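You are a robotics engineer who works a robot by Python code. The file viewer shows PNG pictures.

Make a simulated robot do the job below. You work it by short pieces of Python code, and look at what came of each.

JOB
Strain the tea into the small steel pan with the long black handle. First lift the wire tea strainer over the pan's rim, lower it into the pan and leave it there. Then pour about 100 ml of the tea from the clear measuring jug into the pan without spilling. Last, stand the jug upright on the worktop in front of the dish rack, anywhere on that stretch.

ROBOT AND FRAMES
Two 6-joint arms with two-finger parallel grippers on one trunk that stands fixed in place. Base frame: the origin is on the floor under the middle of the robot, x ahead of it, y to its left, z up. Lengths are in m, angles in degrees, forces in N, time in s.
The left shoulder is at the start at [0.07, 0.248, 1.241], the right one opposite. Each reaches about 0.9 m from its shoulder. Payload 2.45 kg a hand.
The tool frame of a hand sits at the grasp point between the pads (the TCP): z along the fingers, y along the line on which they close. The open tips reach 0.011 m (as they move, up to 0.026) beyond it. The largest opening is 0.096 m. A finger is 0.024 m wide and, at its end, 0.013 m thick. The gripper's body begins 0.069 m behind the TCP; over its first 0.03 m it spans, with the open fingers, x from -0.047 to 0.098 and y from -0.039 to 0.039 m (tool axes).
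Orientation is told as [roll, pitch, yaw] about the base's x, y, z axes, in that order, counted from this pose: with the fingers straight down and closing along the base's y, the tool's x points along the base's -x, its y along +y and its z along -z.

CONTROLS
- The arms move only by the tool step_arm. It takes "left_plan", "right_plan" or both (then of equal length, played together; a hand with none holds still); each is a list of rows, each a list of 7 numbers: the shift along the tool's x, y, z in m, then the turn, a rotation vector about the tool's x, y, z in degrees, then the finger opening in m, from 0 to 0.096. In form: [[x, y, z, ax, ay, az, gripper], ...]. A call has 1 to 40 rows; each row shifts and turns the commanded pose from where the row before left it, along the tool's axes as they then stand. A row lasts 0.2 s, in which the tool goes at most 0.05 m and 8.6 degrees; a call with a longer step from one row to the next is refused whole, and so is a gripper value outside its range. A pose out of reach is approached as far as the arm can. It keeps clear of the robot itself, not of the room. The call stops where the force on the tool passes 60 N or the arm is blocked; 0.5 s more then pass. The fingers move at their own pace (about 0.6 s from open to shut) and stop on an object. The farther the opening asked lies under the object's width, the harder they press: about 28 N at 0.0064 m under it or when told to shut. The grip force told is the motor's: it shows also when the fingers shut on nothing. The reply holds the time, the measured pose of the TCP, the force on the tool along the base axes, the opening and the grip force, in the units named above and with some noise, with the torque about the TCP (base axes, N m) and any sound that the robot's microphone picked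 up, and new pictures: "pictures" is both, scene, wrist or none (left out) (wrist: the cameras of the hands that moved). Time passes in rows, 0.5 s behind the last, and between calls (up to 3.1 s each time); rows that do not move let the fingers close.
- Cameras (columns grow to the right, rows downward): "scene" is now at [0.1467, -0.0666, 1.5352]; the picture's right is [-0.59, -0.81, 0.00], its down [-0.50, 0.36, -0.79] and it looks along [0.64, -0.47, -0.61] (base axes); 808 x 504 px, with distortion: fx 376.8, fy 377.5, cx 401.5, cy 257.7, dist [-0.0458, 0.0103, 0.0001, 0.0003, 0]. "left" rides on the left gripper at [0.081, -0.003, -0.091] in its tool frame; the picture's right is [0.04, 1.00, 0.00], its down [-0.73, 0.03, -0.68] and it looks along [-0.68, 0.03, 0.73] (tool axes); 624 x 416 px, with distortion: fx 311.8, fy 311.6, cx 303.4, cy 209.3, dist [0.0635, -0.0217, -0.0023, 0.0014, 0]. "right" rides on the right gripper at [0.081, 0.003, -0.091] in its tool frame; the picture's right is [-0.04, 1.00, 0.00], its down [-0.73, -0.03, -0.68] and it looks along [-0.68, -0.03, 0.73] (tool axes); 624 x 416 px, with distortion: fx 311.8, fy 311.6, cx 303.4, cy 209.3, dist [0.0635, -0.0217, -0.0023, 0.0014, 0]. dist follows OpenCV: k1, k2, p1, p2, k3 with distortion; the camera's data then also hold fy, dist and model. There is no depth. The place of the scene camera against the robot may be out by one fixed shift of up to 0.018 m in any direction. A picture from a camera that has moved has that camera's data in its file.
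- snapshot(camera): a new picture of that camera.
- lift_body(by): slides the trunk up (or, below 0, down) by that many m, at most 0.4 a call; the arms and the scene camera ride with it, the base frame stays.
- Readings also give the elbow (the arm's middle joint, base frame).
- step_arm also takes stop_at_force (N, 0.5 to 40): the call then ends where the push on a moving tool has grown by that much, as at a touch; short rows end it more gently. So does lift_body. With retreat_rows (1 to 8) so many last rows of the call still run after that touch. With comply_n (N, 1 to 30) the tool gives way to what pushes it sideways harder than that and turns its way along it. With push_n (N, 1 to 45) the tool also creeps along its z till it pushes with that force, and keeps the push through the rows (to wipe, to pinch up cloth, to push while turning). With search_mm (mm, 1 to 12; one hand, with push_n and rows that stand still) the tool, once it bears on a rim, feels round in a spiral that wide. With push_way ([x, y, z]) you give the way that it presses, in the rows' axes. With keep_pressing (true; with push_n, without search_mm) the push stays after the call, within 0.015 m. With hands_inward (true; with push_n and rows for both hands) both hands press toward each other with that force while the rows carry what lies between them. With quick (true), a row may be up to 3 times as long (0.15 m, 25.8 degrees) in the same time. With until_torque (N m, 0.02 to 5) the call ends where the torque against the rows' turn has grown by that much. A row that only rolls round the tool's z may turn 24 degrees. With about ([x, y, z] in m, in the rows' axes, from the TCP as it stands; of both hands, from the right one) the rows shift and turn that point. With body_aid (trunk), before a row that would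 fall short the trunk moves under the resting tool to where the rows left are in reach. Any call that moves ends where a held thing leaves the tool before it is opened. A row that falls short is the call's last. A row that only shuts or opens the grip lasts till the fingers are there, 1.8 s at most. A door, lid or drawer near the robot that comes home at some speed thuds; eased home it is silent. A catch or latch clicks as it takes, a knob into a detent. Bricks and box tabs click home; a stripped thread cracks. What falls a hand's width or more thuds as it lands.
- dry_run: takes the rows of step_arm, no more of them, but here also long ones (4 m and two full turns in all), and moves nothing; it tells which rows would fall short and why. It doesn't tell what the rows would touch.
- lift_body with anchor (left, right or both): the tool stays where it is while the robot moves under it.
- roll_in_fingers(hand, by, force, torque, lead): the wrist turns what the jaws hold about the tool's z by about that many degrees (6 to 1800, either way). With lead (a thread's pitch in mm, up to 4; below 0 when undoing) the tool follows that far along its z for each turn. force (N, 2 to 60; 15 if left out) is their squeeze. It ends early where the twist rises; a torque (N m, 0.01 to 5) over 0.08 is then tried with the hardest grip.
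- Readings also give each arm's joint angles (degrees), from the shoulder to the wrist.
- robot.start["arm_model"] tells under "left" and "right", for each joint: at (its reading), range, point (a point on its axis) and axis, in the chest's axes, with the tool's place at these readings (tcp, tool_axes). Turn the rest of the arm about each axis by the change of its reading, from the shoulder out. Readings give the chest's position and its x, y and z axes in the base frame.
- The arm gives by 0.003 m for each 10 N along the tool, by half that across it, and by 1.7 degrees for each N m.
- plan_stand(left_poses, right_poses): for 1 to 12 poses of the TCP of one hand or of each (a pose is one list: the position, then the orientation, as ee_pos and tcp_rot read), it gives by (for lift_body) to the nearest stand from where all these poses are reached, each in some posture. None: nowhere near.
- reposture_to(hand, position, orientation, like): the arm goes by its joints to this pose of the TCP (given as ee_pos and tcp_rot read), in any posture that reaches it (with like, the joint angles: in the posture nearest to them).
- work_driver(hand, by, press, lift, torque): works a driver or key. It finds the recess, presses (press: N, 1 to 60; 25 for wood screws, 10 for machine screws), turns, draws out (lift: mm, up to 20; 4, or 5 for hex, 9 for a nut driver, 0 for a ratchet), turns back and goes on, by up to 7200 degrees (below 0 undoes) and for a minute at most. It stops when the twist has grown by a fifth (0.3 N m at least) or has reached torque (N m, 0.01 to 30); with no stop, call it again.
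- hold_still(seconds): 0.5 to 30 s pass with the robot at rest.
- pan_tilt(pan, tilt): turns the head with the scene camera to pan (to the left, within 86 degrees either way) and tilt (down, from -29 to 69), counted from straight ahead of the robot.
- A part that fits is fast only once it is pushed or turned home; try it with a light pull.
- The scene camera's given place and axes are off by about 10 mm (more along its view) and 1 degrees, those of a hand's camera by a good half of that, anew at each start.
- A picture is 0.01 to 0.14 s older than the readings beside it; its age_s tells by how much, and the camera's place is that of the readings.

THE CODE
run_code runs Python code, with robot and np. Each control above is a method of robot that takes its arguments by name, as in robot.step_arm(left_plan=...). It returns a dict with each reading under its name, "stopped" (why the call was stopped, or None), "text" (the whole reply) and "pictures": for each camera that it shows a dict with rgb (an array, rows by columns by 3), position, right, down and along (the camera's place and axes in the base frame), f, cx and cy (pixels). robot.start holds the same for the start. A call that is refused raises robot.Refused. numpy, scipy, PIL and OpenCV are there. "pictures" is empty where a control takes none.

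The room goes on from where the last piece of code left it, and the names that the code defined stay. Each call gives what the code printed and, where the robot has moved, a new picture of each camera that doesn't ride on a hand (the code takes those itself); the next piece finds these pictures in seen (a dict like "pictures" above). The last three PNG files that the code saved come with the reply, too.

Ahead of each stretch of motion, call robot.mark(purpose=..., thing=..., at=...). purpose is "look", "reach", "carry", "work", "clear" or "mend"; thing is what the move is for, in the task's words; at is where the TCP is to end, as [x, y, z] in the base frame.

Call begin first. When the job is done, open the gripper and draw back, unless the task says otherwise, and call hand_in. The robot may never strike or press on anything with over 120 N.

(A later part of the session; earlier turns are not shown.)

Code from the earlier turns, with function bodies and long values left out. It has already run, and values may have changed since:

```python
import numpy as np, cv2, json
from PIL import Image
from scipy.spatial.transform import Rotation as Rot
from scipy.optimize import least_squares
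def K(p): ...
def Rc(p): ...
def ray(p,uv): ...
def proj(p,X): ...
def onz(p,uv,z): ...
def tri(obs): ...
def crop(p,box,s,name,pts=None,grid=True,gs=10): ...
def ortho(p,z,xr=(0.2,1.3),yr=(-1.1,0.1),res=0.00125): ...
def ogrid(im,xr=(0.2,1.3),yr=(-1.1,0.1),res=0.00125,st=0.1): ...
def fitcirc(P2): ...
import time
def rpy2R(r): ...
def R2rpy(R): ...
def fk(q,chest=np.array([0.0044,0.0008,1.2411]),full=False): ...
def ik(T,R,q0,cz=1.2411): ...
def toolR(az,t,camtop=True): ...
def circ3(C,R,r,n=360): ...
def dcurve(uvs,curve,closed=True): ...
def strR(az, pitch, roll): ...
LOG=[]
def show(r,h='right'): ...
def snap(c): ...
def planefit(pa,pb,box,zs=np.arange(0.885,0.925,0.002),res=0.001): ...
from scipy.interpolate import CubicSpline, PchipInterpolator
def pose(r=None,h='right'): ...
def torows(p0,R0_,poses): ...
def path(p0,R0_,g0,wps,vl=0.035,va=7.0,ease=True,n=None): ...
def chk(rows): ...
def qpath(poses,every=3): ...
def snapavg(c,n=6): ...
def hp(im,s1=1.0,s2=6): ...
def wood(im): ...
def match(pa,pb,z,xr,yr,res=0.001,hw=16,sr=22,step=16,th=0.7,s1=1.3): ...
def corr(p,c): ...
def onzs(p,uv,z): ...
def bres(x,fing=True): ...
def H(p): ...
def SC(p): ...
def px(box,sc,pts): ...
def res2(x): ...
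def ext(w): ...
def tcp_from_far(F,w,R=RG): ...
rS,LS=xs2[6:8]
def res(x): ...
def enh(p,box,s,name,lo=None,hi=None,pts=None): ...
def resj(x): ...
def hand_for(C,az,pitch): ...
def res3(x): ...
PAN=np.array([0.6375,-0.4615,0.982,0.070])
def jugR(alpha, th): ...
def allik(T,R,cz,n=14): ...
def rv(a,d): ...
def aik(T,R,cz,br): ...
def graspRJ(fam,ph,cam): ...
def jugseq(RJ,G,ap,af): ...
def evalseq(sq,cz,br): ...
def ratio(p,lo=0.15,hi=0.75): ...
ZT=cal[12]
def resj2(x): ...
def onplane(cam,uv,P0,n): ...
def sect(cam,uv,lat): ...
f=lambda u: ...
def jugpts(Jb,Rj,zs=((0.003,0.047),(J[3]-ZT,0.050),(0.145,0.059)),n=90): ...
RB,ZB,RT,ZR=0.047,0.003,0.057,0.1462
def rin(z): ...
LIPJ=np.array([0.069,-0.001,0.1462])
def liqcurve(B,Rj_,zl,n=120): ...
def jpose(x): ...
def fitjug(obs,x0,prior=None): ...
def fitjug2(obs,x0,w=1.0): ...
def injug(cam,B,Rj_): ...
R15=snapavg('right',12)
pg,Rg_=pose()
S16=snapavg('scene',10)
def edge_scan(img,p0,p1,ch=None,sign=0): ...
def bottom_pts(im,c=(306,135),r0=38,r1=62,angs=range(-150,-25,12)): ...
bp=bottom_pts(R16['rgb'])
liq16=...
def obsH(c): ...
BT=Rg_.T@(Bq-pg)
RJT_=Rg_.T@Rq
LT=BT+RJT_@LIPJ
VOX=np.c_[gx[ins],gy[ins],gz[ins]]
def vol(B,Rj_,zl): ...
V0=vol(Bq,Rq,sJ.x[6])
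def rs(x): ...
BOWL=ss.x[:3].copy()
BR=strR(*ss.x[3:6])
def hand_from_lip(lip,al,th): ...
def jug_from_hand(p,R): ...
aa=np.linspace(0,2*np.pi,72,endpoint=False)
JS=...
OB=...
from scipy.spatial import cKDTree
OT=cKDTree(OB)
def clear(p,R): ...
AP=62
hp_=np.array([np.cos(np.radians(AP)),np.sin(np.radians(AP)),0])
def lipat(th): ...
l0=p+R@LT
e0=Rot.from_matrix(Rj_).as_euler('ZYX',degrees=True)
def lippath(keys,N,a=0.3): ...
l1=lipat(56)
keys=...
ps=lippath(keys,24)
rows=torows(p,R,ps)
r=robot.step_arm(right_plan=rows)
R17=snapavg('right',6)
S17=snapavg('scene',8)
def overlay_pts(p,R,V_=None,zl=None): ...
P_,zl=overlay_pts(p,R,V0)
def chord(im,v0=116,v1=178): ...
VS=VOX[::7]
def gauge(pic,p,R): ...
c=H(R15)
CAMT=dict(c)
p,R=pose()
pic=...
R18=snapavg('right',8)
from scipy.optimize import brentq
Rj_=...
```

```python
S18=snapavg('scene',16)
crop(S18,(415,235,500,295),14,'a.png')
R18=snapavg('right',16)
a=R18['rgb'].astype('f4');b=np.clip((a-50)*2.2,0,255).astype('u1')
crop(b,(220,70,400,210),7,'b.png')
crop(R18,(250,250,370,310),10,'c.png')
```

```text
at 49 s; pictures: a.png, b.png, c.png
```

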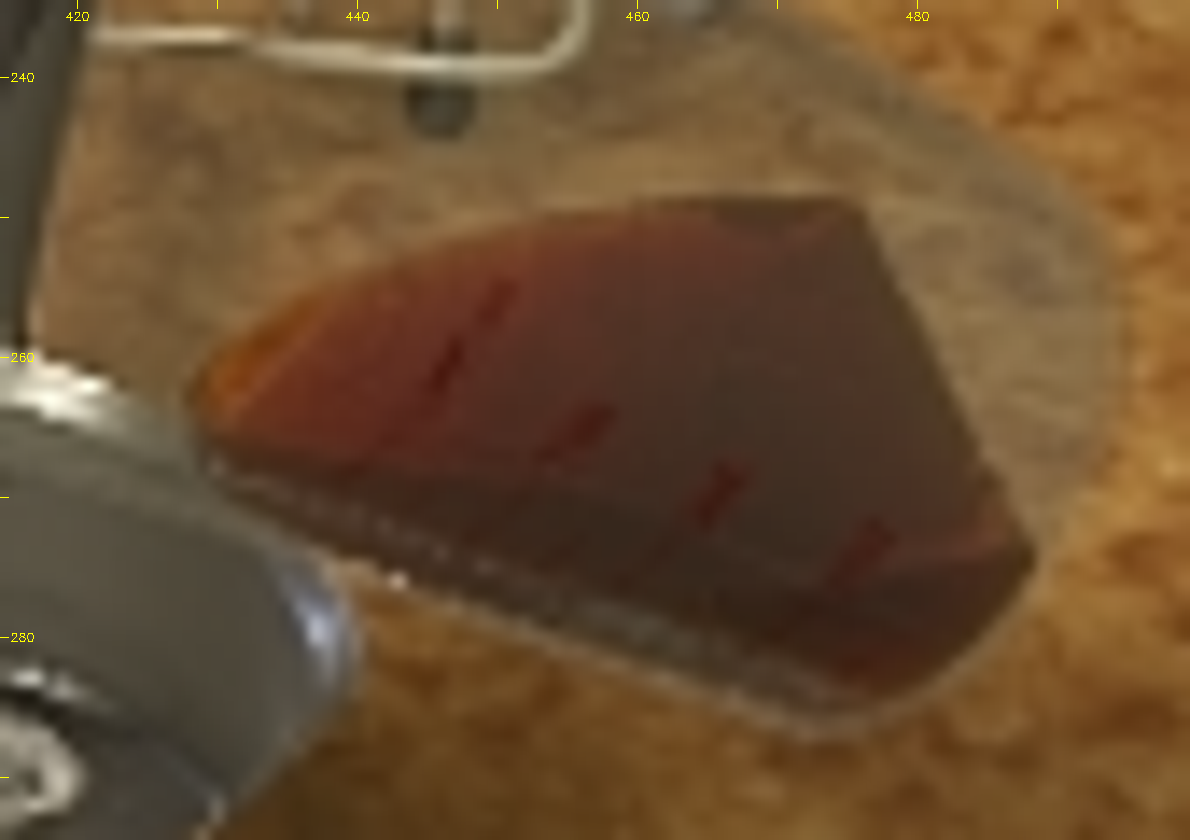

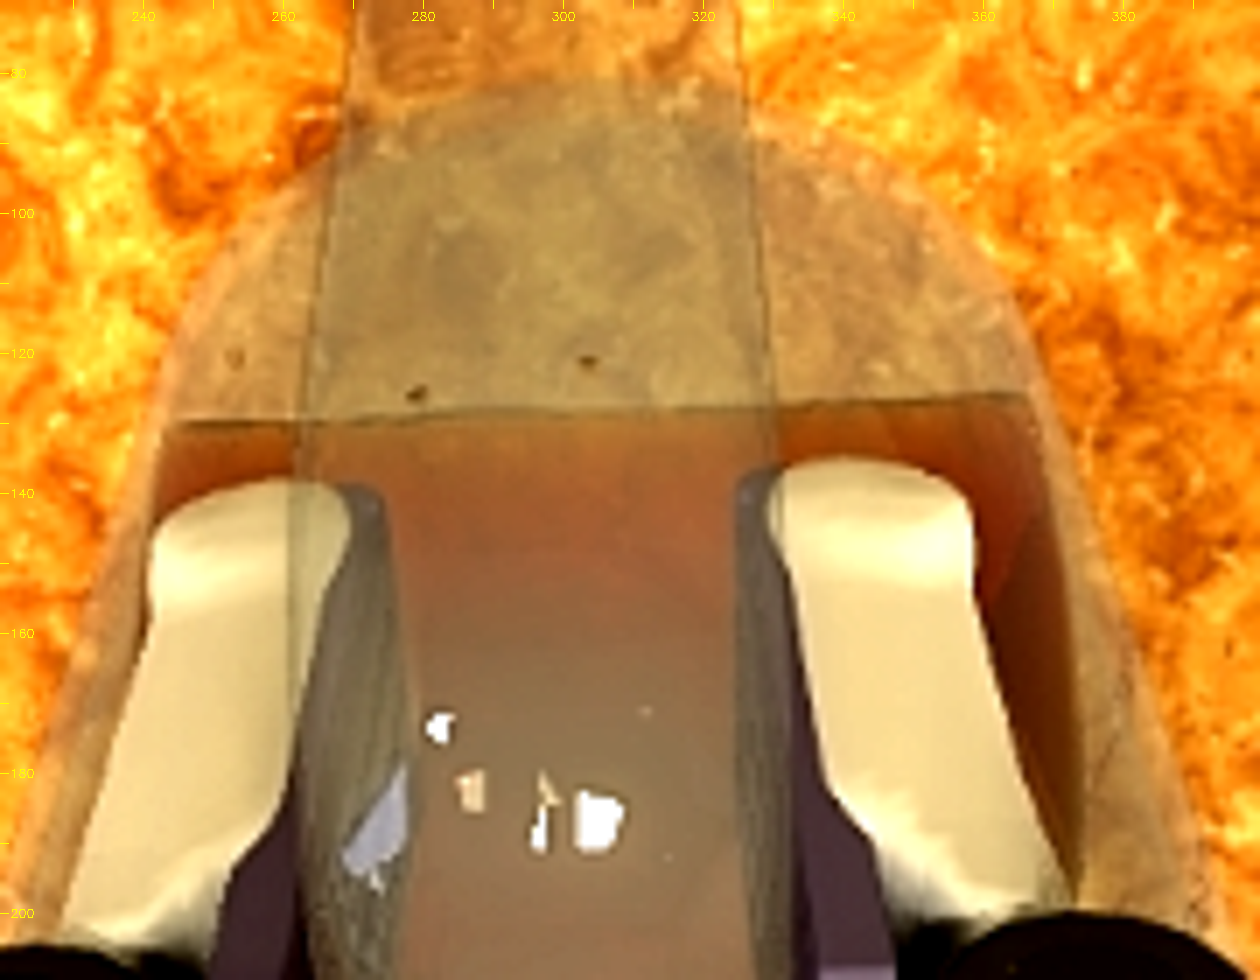

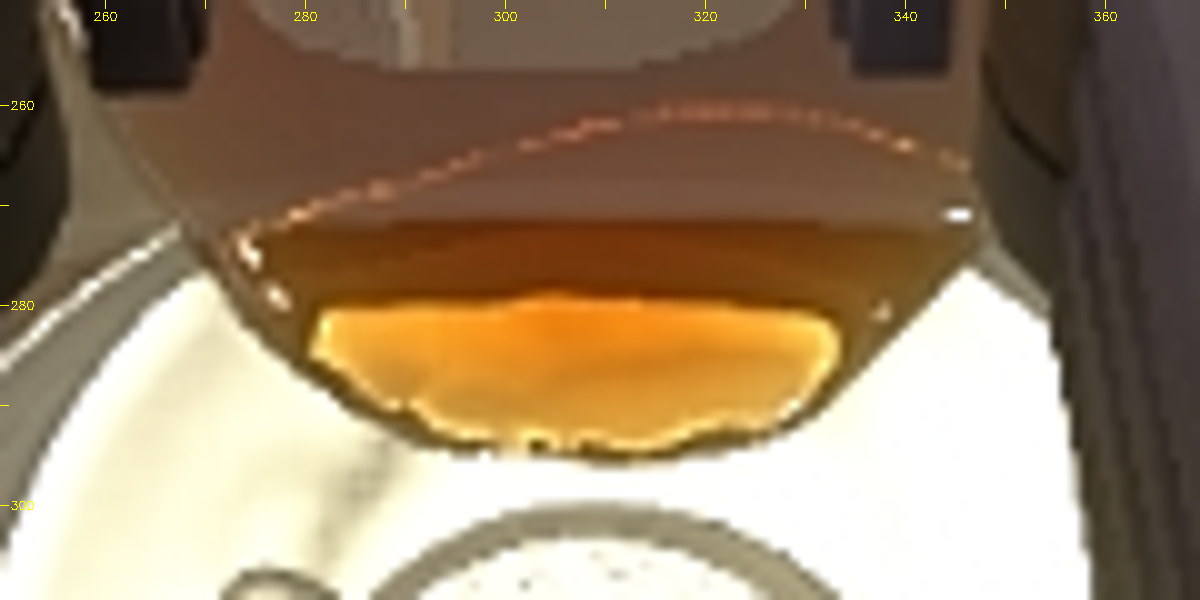

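```python
oS=(415,235)
sl18=px(oS,14,[(186,400),(215,355),(290,298),(400,252),(520,218),(640,200),(760,196),(830,198),(600,520),(760,572),(900,570),(1000,548)])
sc18=px(oS,14,[(868,220),(900,290),(950,385),(1000,480),(1030,535)])
sb18=px(oS,14,[(1030,575),(985,630),(920,683),(860,710),(815,720)])
hl18=px((220,70),7,[(1042,460),(1060,560),(1076,660),(1084,760),(1080,860),(152,480),(142,580)])+px((250,250),10,[(110,120),(170,210),(240,315),(330,398),(420,450),(520,460),(640,465),(760,440),(830,400),(900,335),(965,265)])
hc18=px((220,70),7,[(185,424),(280,421),(450,411),(600,410),(720,406),(850,400),(1010,396)])
o16=(475,215)
sl16=px(o16,10,[(118,590),(140,540),(200,507),(290,495),(380,504),(460,538),(520,590),(549,655),(480,765),(400,777),(320,770),(215,733)])
sb16=px(o16,10,[(110,720),(130,780),(190,835),(270,866),(350,873),(430,864),(485,835)])
P16=pose([l for l in LOG if l['time_s']==43.4][0]);P18=pose()
def camat(P_):
    q=dict(CAMT);q['position']=P_[0]+P_[1]@CAMT['position']
    for k in('right','down','along'):q[k]=P_[1]@CAMT[k]
    return q
def volf(B_,Rj_,zl,zb,rb,k):
    z=np.linspace(zb,ZR,300);r=rb+k*(z-zb);s=np.hypot(Rj_[2,0],Rj_[2,1])+1e-9
    t=np.clip((zl-B_[2]-z*Rj_[2,2])/s/r,-1,1);A=r*r*(np.pi/2+np.arcsin(t)+t*np.sqrt(1-t*t))
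    if s<0.05: h=(zl-B_[2])/Rj_[2,2]-zb;r1=rb+k*h;return np.pi*h*(rb*rb+rb*r1+r1*r1)/3*1e6
    return np.trapezoid(A,z)*1e6
def lcurve(B_,Rj_,zl,zb,rb,k,n=240):
    a=np.linspace(0,2*np.pi,n,endpoint=False);d=np.outer(np.cos(a),Rj_[:,0])+np.outer(np.sin(a),Rj_[:,1]);r0=rb-k*zb
    z=np.clip((zl-B_[2]-r0*d[:,2])/(Rj_[2,2]+k*d[:,2]),zb-0.03,ZR+.03);return B_+np.outer(z,Rj_[:,2])+d*(r0+k*z)[:,None]
def jf(x,tie,rep=False):
    bt=x[:3];rt=RJT_@rv([0,1,0],x[3]);zb,rb,k,z1,z2=x[4:9];o=[]
    B1_,R1_=P16[0]+P16[1]@bt,P16[1]@rt;B2,R2_=P18[0]+P18[1]@bt,P18[1]@rt
    c1,c2=camat(P16),camat(P18);s1,s2=SC(S16),SC(S18)
    L1c=lcurve(B1_,R1_,z1,zb,rb,k);L2c=lcurve(B2,R2_,z2,zb,rb,k)
    b1=circ3(B1_+R1_[:,2]*zb,R1_,rb,180);b2=circ3(B2+R2_[:,2]*zb,R2_,rb,180)
    xc=(z2-B2[2]-zb*R2_[2,2])/R2_[2,0];ch=np.array([B2+R2_@np.array([xc,y,zb]) for y in np.linspace(-.06,.06,13)])
    o+=list(dcurve(bp,proj(c1,b1)))+list(dcurve(liq16,proj(c1,L1c)))
    o+=list(dcurve(sl16,proj(s1,L1c)+x[9:11])*1.5)+list(dcurve(sb16,proj(s1,b1)+x[9:11])*1.5)
    o+=list(dcurve(hl18,proj(c2,L2c)))+list(dcurve(hc18,proj(c2,ch),False))
    o+=list(dcurve(sl18,proj(s2,L2c)+x[11:13])*1.5)+list(dcurve(sc18,proj(s2,ch)+x[11:13],False)*1.5)+list(dcurve(sb18,proj(s2,b2)+x[11:13])*1.5)
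    va,vb=volf(B1_,R1_,z1,zb,rb,k),volf(B2,R2_,z2,zb,rb,k)
    o+=list(x[9:13]/0.7)+[x[3]/0.4,(x[2]-BT[2])/0.0015,(va-vb)*tie]
    if rep: return va,vb
    return np.array(o)
x0=np.r_[BT,0,ZB,RB,0.07,0.96,1.016,0,0,0,0]
for tie in (0,1):
    sx=least_squares(jf,x0,args=(tie,),loss='soft_l1',x_scale=[.001]*3+[1,.001,.001,.01,.001,.001,1,1,1,1]);print(sx.x,sx.cost,jf(sx.x,0,True))
print(sx.fun.round(1));print(BT)
```

```text
[-0.0547 -0.0012  0.1323  0.5612  0.0048  0.0484  0.0454  0.9591  1.0159  0.6947  0.1366 -0.1975  0.1181] 23.083699410170233 (np.float64(243.00958917458087), np.float64(235.5480569959651))
[-0.0548 -0.0012  0.1323  0.5867  0.0052  0.0487  0.0364  0.9588  1.0165  0.7547  0.0948 -0.1956  0.2284] 23.582304941308813 (np.float64(238.78615558748987), np.float64(238.65398635535092))
[-1.1  0.5  0.1  0.4  0.7  0.7  0.5  0.5  0.  -0.2 -0.4 -0.4 -0.2 -0.6 -0.7 -1.1 -1.5  0.8  0.2  0.7  0.7 -0.1 -0.9 -0.3 -0.4 -0.4 -0.1 -0.8  0.3  0.9  0.4
  0.2  0.8  0.8  0.6  0.3  1.   0.1 -0.2 -0.1 -0.6  0.6  1.   0.7  0.1  0.4  0.6 -1.  -0.9 -0.1  0.5  0.3  0.3 -0.1 -0.4 -0.6  0.7  1.1  1.1 -0.9 -0.7  0.4
  0.4 -0.2 -0.  -0.   0.  -0.5  0.2  0.3  0.3  0.8  0.1 -0.6 -0.7 -0.6 -0.2 -0.1 -0.4 -0.6 -7.6 -2.2 -1.  -1.4  0.2  0.6  0.5  0.3  0.1  0.5  0.4  0.1 -0.1
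  0.1  1.1  0.1 -0.3  0.3  1.5  0.   0.1]
[-0.0543 -0.001   0.1323]
at 49 s; pictures: none, as the robot has not moved
```

```python
MB=(sx.x[:3],RJT_@rv([0,1,0],sx.x[3]),*sx.x[4:7])
sx0=least_squares(jf,x0,args=(0,),loss='soft_l1',x_scale=[.001]*3+[1,.001,.001,.01,.001,.001,1,1,1,1])
MC=(sx0.x[:3],RJT_@rv([0,1,0],sx0.x[3]),*sx0.x[4:7])
MD=(BT,RJT_,0.006,0.0478,0.064)
MA=(BT,RJT_,ZB,RB,0.07)
def volv(v,p,R,M):
    bt,rt,zb,rb,k=M;B_,Rj_=p+R@bt,R@rt
    o,d=ray(CAMT,(303,v));o=p+R@o;d=R@d;n=Rj_[:,2];X=o+d*((B_+n*zb-o)@n)/(d@n)
    return volf(B_,Rj_,X[2],zb,rb,k),X[2]
p,R=pose()
for nm,M in (('A',MA),('B',MB),('C',MC),('D',MD)):
    v0,z0=volv(128.02,p,R,M);out=[]
    for th,v in ((56,136),(56,143),(63,138),(66,148),(68,153),(69,154)):
        a,b=hand_from_lip(lipat(th),AP,th);out.append(round(v0-volv(v,a,b,M)[0]))
    print(nm,round(v0),round(z0,4),out)
# tilt at which the level meets the lip, by the new model
for th in (60,61,62,63,64,65,66,67,68,69,70):
    a,b=hand_from_lip(lipat(th),AP,th);bt,rt,zb,rb,k=MC
    print(th,[round(volf(a+b@bt,b@rt,(a+b@(BT+RJT_@np.array([lx,0,ZR])))[2],zb,rb,k)) for lx in (0.063,0.068)],end=' | ')
```

```text
A 210 1.0136 [55, 98, 13, 71, 97, 98]
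B 238 1.0164 [58, 104, 12, 73, 100, 101]
C 235 1.0159 [58, 104, 12, 73, 100, 101]
D 234 1.0171 [58, 103, 9, 69, 96, 96]
60 [321, 268] | 61 [300, 248] | 62 [279, 229] | 63 [259, 210] | 64 [240, 191] | 65 [221, 174] | 66 [202, 157] | 67 [185, 140] | 68 [168, 125] | 69 [151, 110] | 70 [135, 95] |
at 49 s; pictures: none, as the robot has not moved
```

```python
M=MC;p,R=pose();Vs=volv(128.02,p,R,M)[0]
def lipat2(th):
    l=BOWL-np.interp(th,[56,61],[0.010,0.0125])*hp_;l[2]=np.interp(th,[50,56,62,70],[1.036,1.025,1.018,1.013]);return l
def tiltrows(th0,ths):
    a,b=hand_from_lip(lipat2(th0),AP,th0);return torows(a,b,[(*hand_from_lip(lipat2(t),AP,t),0.0) for t in ths])
def ease(a,b,n): return [a+(b-a)*(0.5-0.5*np.cos(np.pi*(i+1)/n)) for i in range(n)]
POUR=[]
def measure(r,th):
    LOG.append(r);pic=r['pictures']['right'];v,q,g=chord(pic['rgb']);p,R=pose(r)
    P_=Vs-volv(v,p,R,M)[0];t=r['time_s']-pic['age_s'];POUR.append((t,th,P_,v,q,r['pictures']));return t,P_,q
robot.mark(purpose='work',thing='pour about 100 ml of the tea into the pan',at=hand_from_lip(lipat2(68),AP,68)[0].round(3).tolist())
th=67.0;wait=0;why=''
r=robot.step_arm(right_plan=tiltrows(56,ease(56,th,10)),pictures='both')
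try:
    t0,P0,q=measure(r,th);dth=0.0
    for it in range(22):
        if r['stopped'] or q<4 or not -30<P0<125: why='check';break
        n=1 if it==0 else 2
        r=robot.step_arm(right_plan=tiltrows(th,[th+dth*(i+1)/n for i in range(n)]),pictures='both');th+=dth
        t1,P1,q=measure(r,th);dt=t1-t0;Q=max((P1-P0)/dt,0.0);t0,P0=t1,P1
        need=100-P1-Q*0.6
        if q>=4 and need<=max(Q*1.0,2.0):
            wait=int(np.clip(round(need/max(Q,2)/0.2),0,4));why='amount';break
        dth=float(np.clip(Q*0.95/17+(11-Q)*0.08,-0.5,1.3))
        if th+dth>75: why='angle';break
finally:
    rb=robot.step_arm(right_plan=tiltrows(th,[th]*wait+[th-2.5,th-6,th-9]+ease(th-9,56,3)),pictures='both')
print(why,'wait',wait)
measure(rb,56)
for x in POUR: print('t %.2f tilt %.1f poured %.1f v %.1f q %.1f'%x[:5])
show(rb)
sel=POUR if len(POUR)<=6 else [POUR[i] for i in np.linspace(0,len(POUR)-1,6).round().astype(int)]
Image.fromarray(np.hstack([x[5]['right']['rgb'][90:390,230:380] for x in sel])).resize((len(sel)*270,540),Image.BICUBIC).save('a.png')
cr=[x[5]['scene']['rgb'][230:330,365:505] for x in sel];cr+=[cr[-1]]*(6-len(cr))
Image.fromarray(np.vstack([np.hstack(cr[:3]),np.hstack(cr[3:])])).resize((1680,800),Image.BICUBIC).save('b.png')
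```

```text
amount wait 4
t 51.47 tilt 67.0 poured 21.1 v 143.9 q 20.1
t 52.55 tilt 67.0 poured 53.6 v 147.1 q 20.5
t 55.07 tilt 56.0 poured 69.5 v 137.8 q 16.9
t 55.1 stopped None
  ee_pos [0.588, -0.5501, 1.1292];  tcp_rot [0.1, 48.2, 62.1];  contact_force [0.0, 0.3, -3.1];  moment [0.05, 0.0, 0.0];  gripper_width 0.0202;  grasp_force 27.4;  joint angles [124.3, 18.3, 0.0, 66.8, -57.7, -80.8, -52.8];  elbow [0.3816, -0.365, 1.4152];
  | right joints allow a turn about the tool's z of: [220.0, -120.0]
  | trunk travel left (down, up): [-0.726, 0.114]
  | chest position: [0.006, -0.0016, 1.2399]
  | head pan, tilt: [-36.2, 37.7]
at 55 s; pictures: scene, a.png, b.png
```

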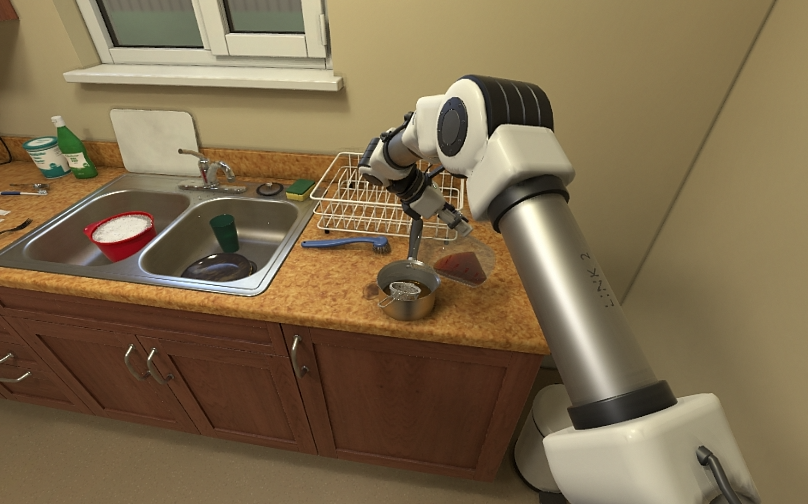

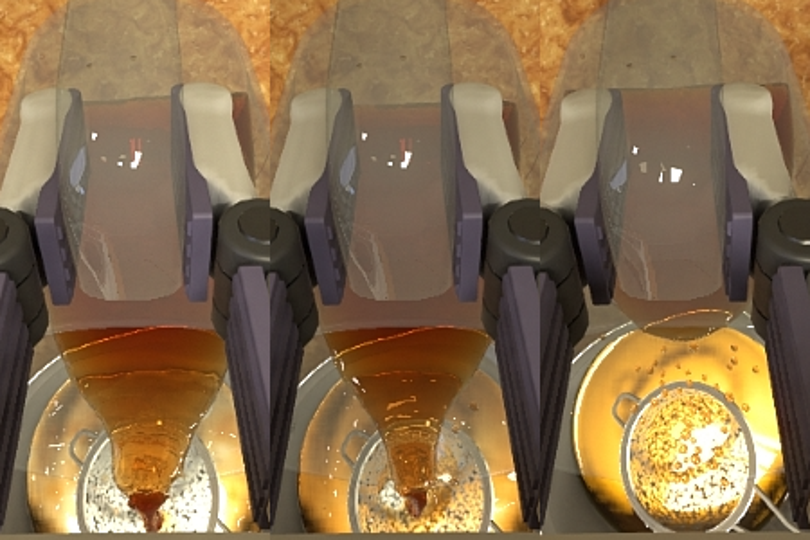

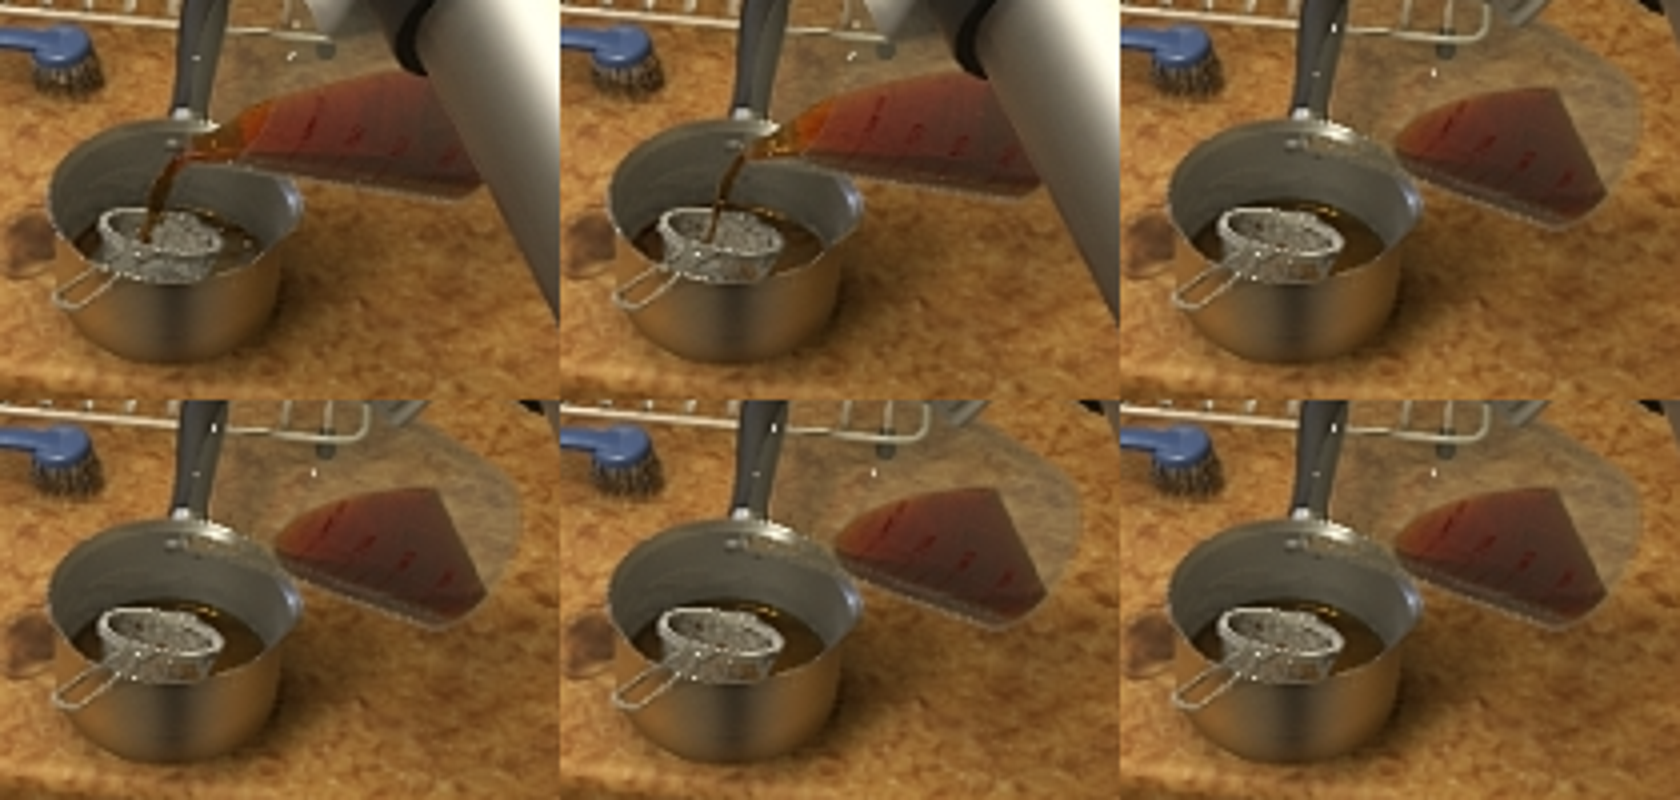

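```python
R19=snapavg('right',12);S19=snapavg('scene',12);p,R=pose()
v=chord(R19['rgb'])[0];print('v',v,[round(volv(128.02,*P18,m)[0]-volv(v,p,R,m)[0],1) for m in (MA,MB,MC,MD)])
Pnow=Vs-volv(v,p,R,M)[0]
def lvl_pts(p,R,z,M):
    bt,rt,zb,rb,k=M;return lcurve(p+R@bt,R@rt,z,zb,rb,k,120)
z=volv(v,p,R,M)[1];z18=volv(128.02,*P18,M)[1]
print('tongue predicted before/now',proj(camat(P18),lvl_pts(*P18,z18,M))[:,1].max(),proj(camat((p,R)),lvl_pts(p,R,z,M))[:,1].max())
crop(R19,(230,110,390,390),4,'a.png',proj(camat((p,R)),lvl_pts(p,R,z,M)))
crop(S19,(360,230,510,335),8,'b.png',proj(SC(S19),lvl_pts(p,R,z,M)))
def Vlip(th,lx):
    a,b=hand_from_lip(lipat(th),AP,th);bt,rt,zb,rb,k=MC
    return volf(a+b@bt,b@rt,(a+b@(BT+RJT_@np.array([lx,0,ZR])))[2],zb,rb,k)
THS=np.arange(54,76,0.5)
def sim(tt,ths,P0_,lx,c,n):
    tab=np.array([Vs-Vlip(t,lx) for t in THS]);T=np.arange(tt[0],tt[-1]+0.6,0.02);th_=np.interp(T-0.28,tt,ths);P_=P0_;out=[]
    for t in th_:
        P_+=0.02*c*(max(np.interp(t,THS,tab)-P_,0)/40)**n;out.append(P_)
    return T,np.array(out)
print([l['time_s'] for l in LOG[-4:]],[x[5]['right']['age_s'] for x in POUR])
tA,tB,tC=[l['time_s'] for l in LOG[-3:]]
tt=np.r_[tA-2.5+0.2*np.arange(11),tC-2.5+0.2*np.arange(11)];ths=np.r_[56,ease(56,67,10),[67]*5,64.5,61,58,ease(58,56,3)]
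FITS=[]
for n in (1.5,2.0,2.5):
    def f(x):
        T,P_=sim(tt,ths,0,x[0],x[1],n);return [np.interp(POUR[0][0],T,P_)-POUR[0][2],np.interp(POUR[1][0],T,P_)-POUR[1][2],(P_[-1]-Pnow)*3]
    s_=least_squares(f,[0.066,20],x_scale=[0.001,5],diff_step=1e-3);print(n,s_.x,s_.fun.round(1),'eq at 67:',Vs-Vlip(67,s_.x[0]));FITS.append((*s_.x,n))
for th2 in (68,68.5,69,69.5):
    for hold in (3,5,7,9):
        seq_=np.r_[56,ease(56,th2,8),[th2]*hold,th2-2.5,th2-6,th2-9,ease(th2-9,56,3)]
        print(th2,hold,[round(sim(0.2*np.arange(len(seq_)),seq_,Pnow,*F)[1][-1]) for F in FITS],end=' | ')
    print()
```

```text
v 136.91508424282074 [np.float64(59.6), np.float64(63.1), np.float64(63.2), np.float64(62.6)]
tongue predicted before/now 297.0070245405443 280.2890349052228
[51.5, 52.6, 55.1, 55.1] [0.034, 0.053, 0.026]
1.5 [  0.0646 142.8387] [-21.1  -0.   -0. ] eq at 67: 65.8890769961385
2.0 [  0.065  150.3095] [-21.1   0.    0. ] eq at 67: 68.98295914558898
2.5 [  0.0653 141.1266] [-21.1  -0.   -0. ] eq at 67: 72.29968429469673
68 3 [78, 77, 77] | 68 5 [79, 79, 79] | 68 7 [80, 80, 80] | 68 9 [81, 81, 81] | 
68.5 3 [85, 85, 84] | 68.5 5 [87, 87, 87] | 68.5 7 [88, 88, 88] | 68.5 9 [89, 89, 89] | 
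69 3 [93, 92, 92] | 69 5 [95, 95, 94] | 69 7 [96, 96, 96] | 69 9 [97, 97, 97] | 
69.5 3 [100, 100, 99] | 69.5 5 [103, 102, 102] | 69.5 7 [104, 104, 103] | 69.5 9 [105, 105, 105] |
at 56 s; pictures: a.png, b.png
```

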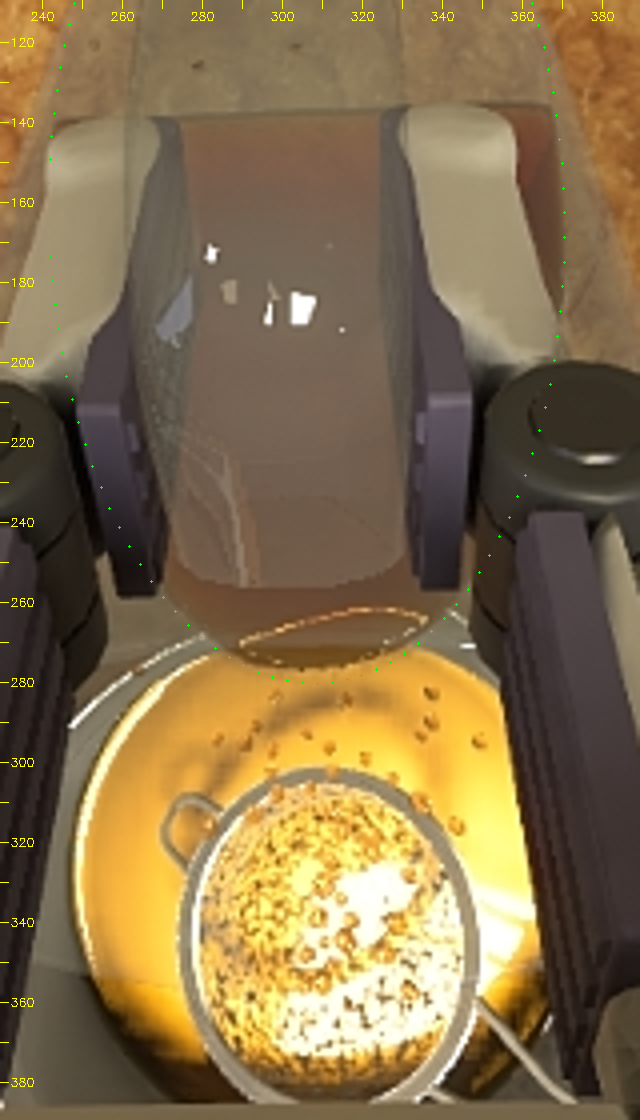

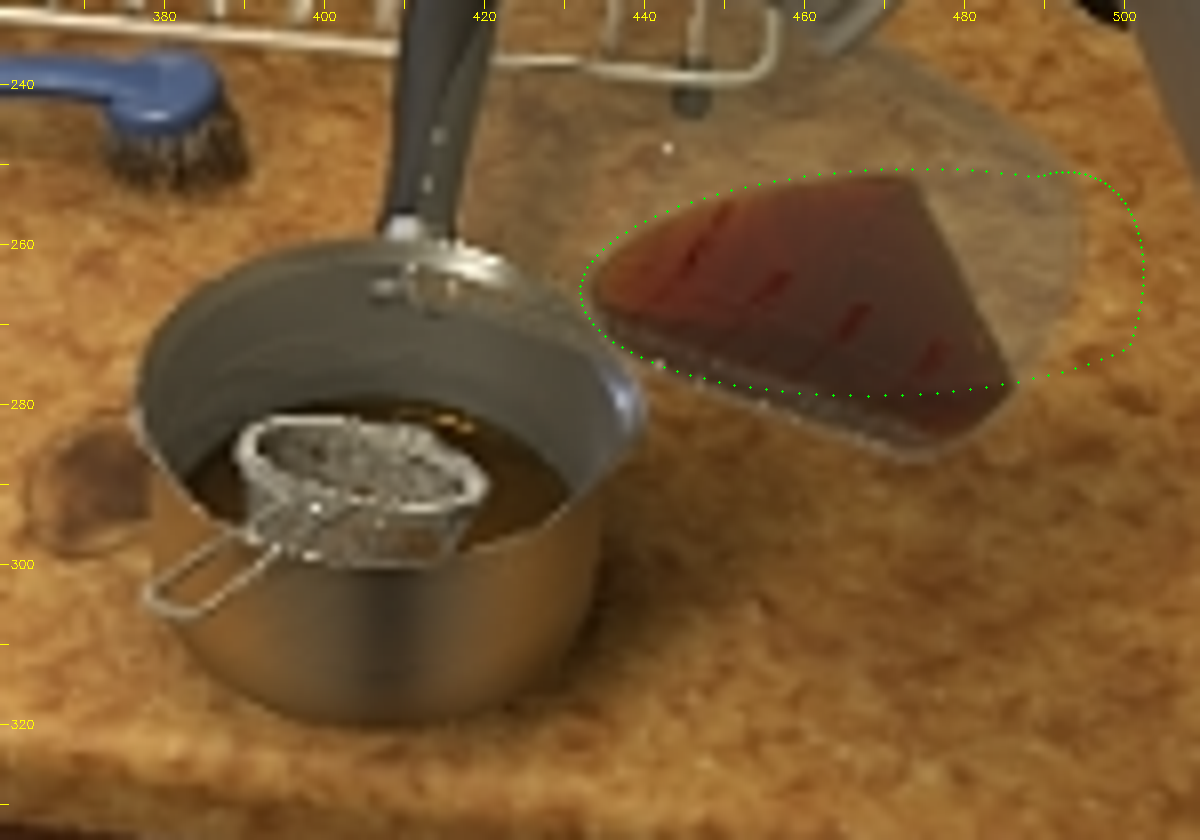

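```python
tA,tC=51.5,55.1
tt=np.r_[tA-2.5+0.2*np.arange(11),tC-2.5+0.2*np.arange(11)]
# volume from the front edge, calibrated on the picture before the pour
def vol_tongue(vt,P_,M):
    bt,rt,zb,rb,k=M
    z=brentq(lambda z:proj(camat(P_),lvl_pts(*P_,z,M))[:,1].max()-vt,0.99,1.025);return volf(P_[0]+P_[1]@bt,P_[1]@rt,z,zb,rb,k)
t18=edge_scan(R18['rgb'],(309,291),(309,299),sign=1)[1];t19=edge_scan(R19['rgb'],(309,273),(309,281),sign=1)[1]
print(t18,t19,[round(vol_tongue(t18,P18,m)-vol_tongue(t19,(p,R),m),1) for m in (MA,MB,MC,MD)])
# both ends together: level and slope free
FITS=[]
for n in (1.5,2.0,2.5):
    def f(x):
        T,P_=sim(tt,ths,0,x[0],x[1],n);return [np.interp(POUR[0][0],T,P_)-POUR[0][2],np.interp(POUR[1][0],T,P_)-POUR[1][2],(P_[-1]-Pnow)*3]
    s_=least_squares(f,[0.066,20],x_scale=[0.001,5],diff_step=1e-3);print(n,s_.x,s_.fun.round(1),'eq at 67:',Vs-Vlip(67,s_.x[0]));FITS.append((*s_.x,n))
for th2 in (68.5,69,69.5,70):
    for hold in (3,5,7,9):
        seq_=np.r_[56,ease(56,th2,8),[th2]*hold,th2-2.5,th2-6,th2-9,ease(th2-9,56,3)]
        print(th2,hold,[round(sim(0.2*np.arange(len(seq_)),seq_,Pnow,*F)[1][-1]) for F in FITS],end=' | ')
    print()
for th2 in (69,70): print(th2,proj(CAMT,[(lambda a,b:b.T@(lipat2(th2)+[0,0,-0.06]+hp_*d-a))(*hand_from_lip(lipat2(th2),AP,th2)) for d in (0,0.02)]))
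Image.fromarray(np.hstack([x[5]['right']['rgb'][290:390,255:365] for x in POUR[:2]])).resize((1320,600),Image.BICUBIC).save('a.png')
crop(POUR[0][5]['scene'],(370,245,450,310),12,'b.png',proj(SC(POUR[0][5]['scene']),circ3(BOWL,BR,rS,40)))
```

```text
296.0 276.75 [np.float64(70.2), np.float64(72.5), np.float64(71.5), np.float64(69.1)]
1.5 [ 0.0684 11.437 ] [ 5.2 -4.7  0.3] eq at 67: 98.05888102123967
code49:18: RuntimeWarning: overflow encountered in scalar power
  P_+=0.02*c*(max(np.interp(t,THS,tab)-P_,0)/40)**n;out.append(P_)
2.0 [0.0707 5.3672] [ 5.5 -4.9  0.3] eq at 67: 116.26066921705755
2.5 [0.0732 2.2451] [ 5.8 -5.   0.2] eq at 67: 134.26601372019968
68.5 3 [79, 79, 79] | 68.5 5 [84, 83, 83] | 68.5 7 [87, 87, 86] | 68.5 9 [91, 90, 89] | 
69 3 [82, 82, 81] | 69 5 [87, 87, 86] | 69 7 [92, 91, 90] | 69 9 [95, 94, 93] | 
69.5 3 [86, 85, 84] | 69.5 5 [91, 90, 89] | 69.5 7 [96, 95, 93] | 69.5 9 [100, 99, 97] | 
70 3 [89, 88, 87] | 70 5 [95, 94, 92] | 70 7 [101, 99, 97] | 70 9 [105, 103, 101] | 
69 [[311.2536 351.0945]
 [311.9147 378.044 ]]
70 [[311.2869 352.4694]
 [311.9424 379.5845]]
at 56 s; pictures: a.png, b.png
```

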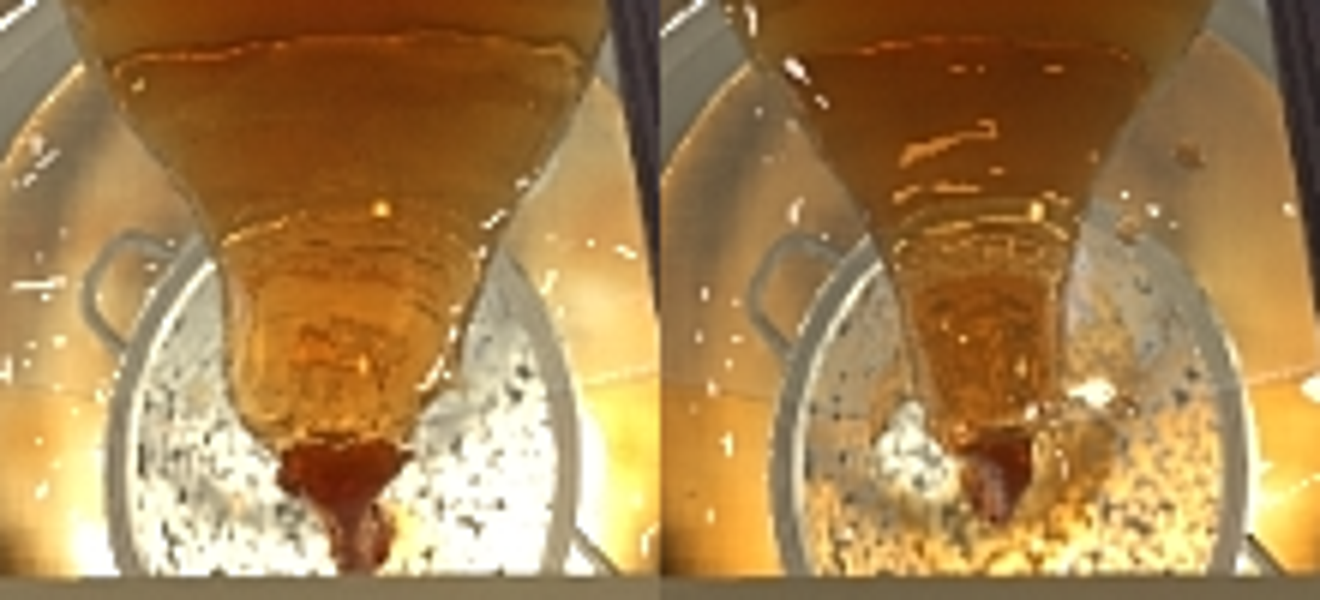

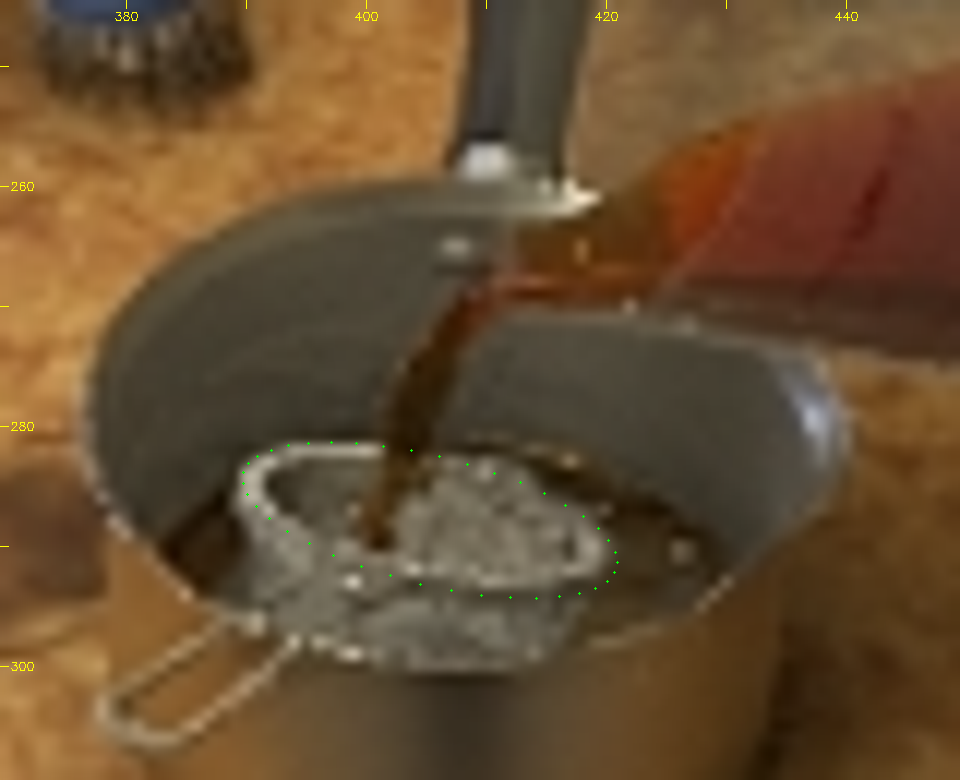

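```python
th2=68.9
seq_=ease(56,th2,10)+[th2]*10+[th2-2.5,th2-6,th2-9]+ease(th2-9,56,3)+[56]*3
print([round(sim(0.2*np.arange(len(seq_)+1),np.r_[56,seq_],Pnow,*F)[1][-1]) for F in FITS+[(0.065,150,2.0)]])
robot.mark(purpose='work',thing='pour about 100 ml of the tea into the pan',at=hand_from_lip(lipat2(th2),AP,th2)[0].round(3).tolist())
r=robot.step_arm(right_plan=tiltrows(56,seq_));show(r);print(r.get('right_mean force'))
R20=snapavg('right',6);S20=snapavg('scene',6);p,R=pose()
v=chord(R20['rgb'])[0];print('v',v,[round(volv(128.02,*P18,m)[0]-volv(v,p,R,m)[0],1) for m in (MA,MB,MC,MD)])
crop(R20,(230,110,390,390),4,'a.png');crop(S20,(360,230,510,335),8,'b.png')
```

```text
[97, 96, 95, 96]
t 61.4 stopped None
  ee_pos [0.5884, -0.5515, 1.1292];  tcp_rot [-0.2, 48.3, 61.8];  contact_force [-0.3, -1.3, -3.1];  moment [0.06, -0.01, 0.0];  gripper_width 0.0202;  grasp_force 27.7;  joint angles [124.4, 18.3, 0.0, 66.8, -57.8, -80.8, -52.7];  elbow [0.3816, -0.365, 1.4152];
  | right joints allow a turn about the tool's z of: [220.0, -110.0]
  | trunk travel left (down, up): [-0.726, 0.114]
  | chest position: [0.0063, -0.0014, 1.2399]
  | head pan, tilt: [-36.2, 37.7]
[0.34, 0.01, -3.24]
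v 141.57054594159126 [np.float64(87.9), np.float64(93.4), np.float64(93.5), np.float64(92.6)]
at 62 s; pictures: scene, a.png, b.png
```

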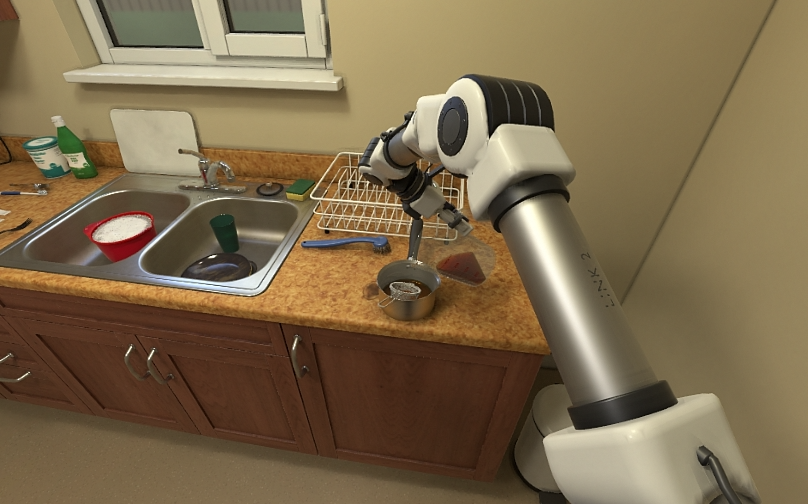

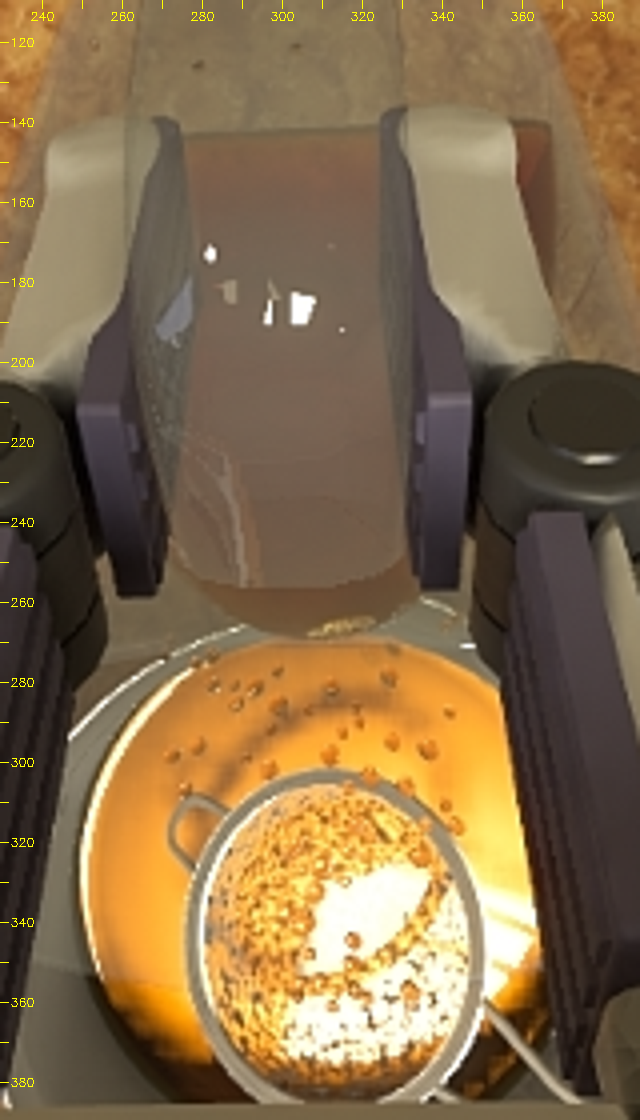

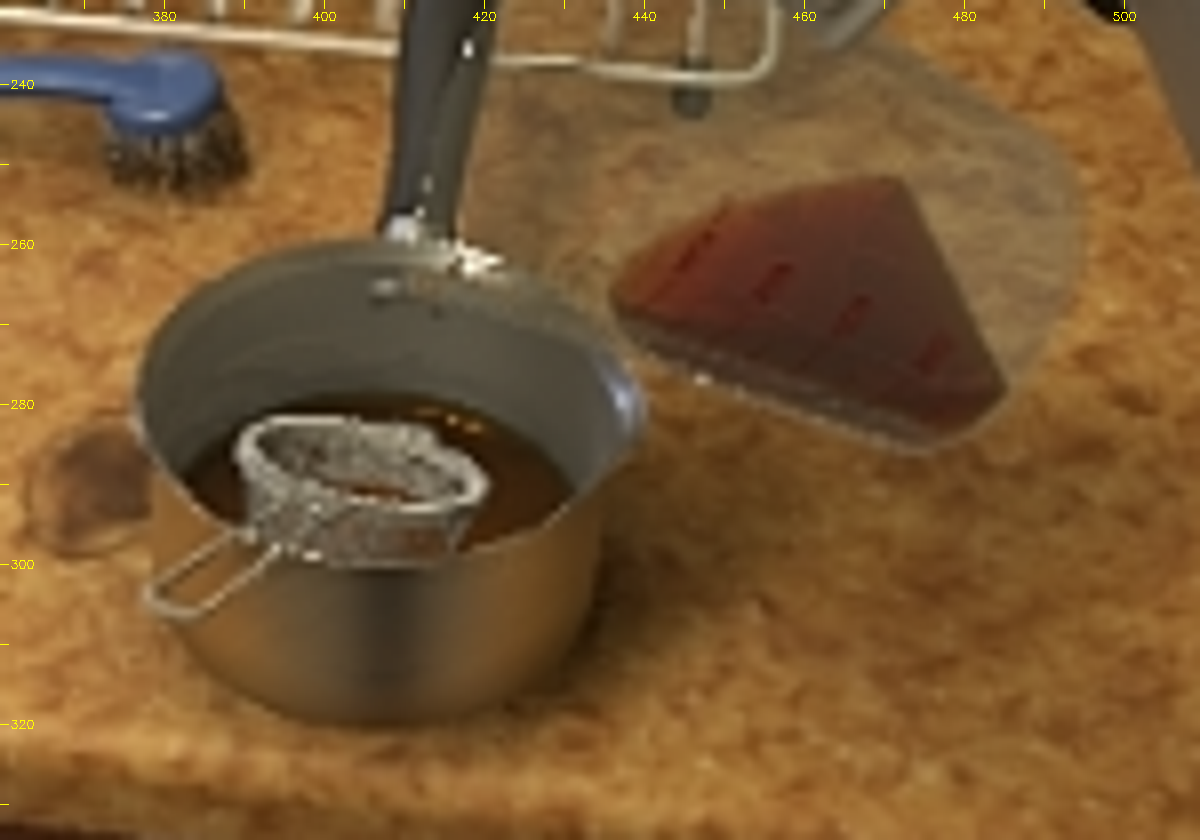

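```python
R21=snapavg('right',12);p,R=pose()
v=chord(R21['rgb'])[0];print('chord',v,[round(volv(128.02,*P18,m)[0]-volv(v,p,R,m)[0],1) for m in (MA,MB,MC,MD)])
crop(R21,(260,245,360,290),12,'a.png')
t21=edge_scan(R21['rgb'],(303,265),(303,270.5),sign=1)[1];print('front edge',t21,[round(vol_tongue(t18,P18,m)-vol_tongue(t21,(p,R),m),1) for m in (MA,MB,MC,MD)])
AF=-5;CF=np.array([0.785,-0.355,ZT]);lf=CF+jugR(AF,0)@LIPJ
l0=p+R@LT;e0=Rot.from_matrix(R@RJT_).as_euler('ZYX',degrees=True)
keys=[(0,l0,e0[0],e0[1]),(0.28,np.array([0.655,-0.452,1.125]),56,32),(0.58,np.array([0.765,-0.385,1.172]),25,5),(0.82,lf+[-0.008,0.001,0.085],-2,0),(1,lf+[0,0,0.015],AF,0)]
ps=lippath(keys,30,0.22);rows=torows(p,R,ps);chk(rows)
for a,b,g in ps[1::2]: print(a.round(3),(a+b@BT).round(3),np.round(clear(a,b),3),aik(a,b,1.24,-1).round(0))
print(robot.dry_run(right_plan=rows)['text'])
```

```text
chord 141.48267105221748 [np.float64(87.4), np.float64(92.9), np.float64(93.0), np.float64(92.1)]
front edge 269.25 [np.float64(95.2), np.float64(98.2), np.float64(96.9), np.float64(93.5)]
rows 30 max shift 0.026 turn 6.8
[ 0.588 -0.552  1.131] [ 0.56  -0.607  1.002] [0.016 0.049] [123.  18.  64. -57. -81. -54.]
[ 0.586 -0.557  1.142] [ 0.561 -0.605  1.01 ] [0.025 0.058] [125.  20.  65. -55. -81. -56.]
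[ 0.582 -0.562  1.16 ] [ 0.564 -0.597  1.023] [0.036 0.075] [129.  22.  64. -52. -80. -59.]
[ 0.58  -0.563  1.175] [ 0.57  -0.582  1.034] [0.035 0.09 ] [132.  24.  63. -47. -80. -62.]
[ 0.58  -0.56   1.181] [ 0.579 -0.562  1.038] [0.03 0.1 ] [134.  26.  62. -41. -80. -63.]
[ 0.586 -0.54   1.179] [ 0.599 -0.526  1.037] [0.042 0.106] [135.  27.  62. -33. -78. -59.]
[ 0.603 -0.502  1.173] [ 0.635 -0.477  1.036] [0.05  0.112] [136.  27.  64. -25. -73. -50.]
[ 0.625 -0.459  1.165] [ 0.676 -0.432  1.034] [0.05  0.116] [136.  24.  68. -18. -66. -39.]
[ 0.649 -0.423  1.156] [ 0.71  -0.403  1.029] [0.048 0.113] [135.  20.  68. -13. -61. -28.]
[ 0.678 -0.383  1.142] [ 0.748 -0.375  1.017] [0.041 0.103] [131.  15.  66.  -9. -58. -15.]
[ 0.702 -0.356  1.125] [ 0.774 -0.359  1.001] [0.054 0.089] [127.  11.  63.  -7. -56.  -5.]
[ 0.709 -0.35   1.103] [ 0.781 -0.356  0.979] [0.048 0.067] [124.  10.  62.  -6. -55.  -2.]
[ 0.713 -0.348  1.072] [ 0.784 -0.355  0.948] [0.043 0.036] [121.  10.  62.  -6. -52.  -1.]
[ 0.713 -0.348  1.054] [ 0.785 -0.355  0.93 ] [0.043 0.018] [120.  10.  62.  -6. -50.  -1.]
[ 0.713 -0.348  1.051] [ 0.785 -0.355  0.927] [0.043 0.015] [120.  10.  62.  -6. -50.  -1.]
every row is in reach
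at 62 s; pictures: scene, a.png
```

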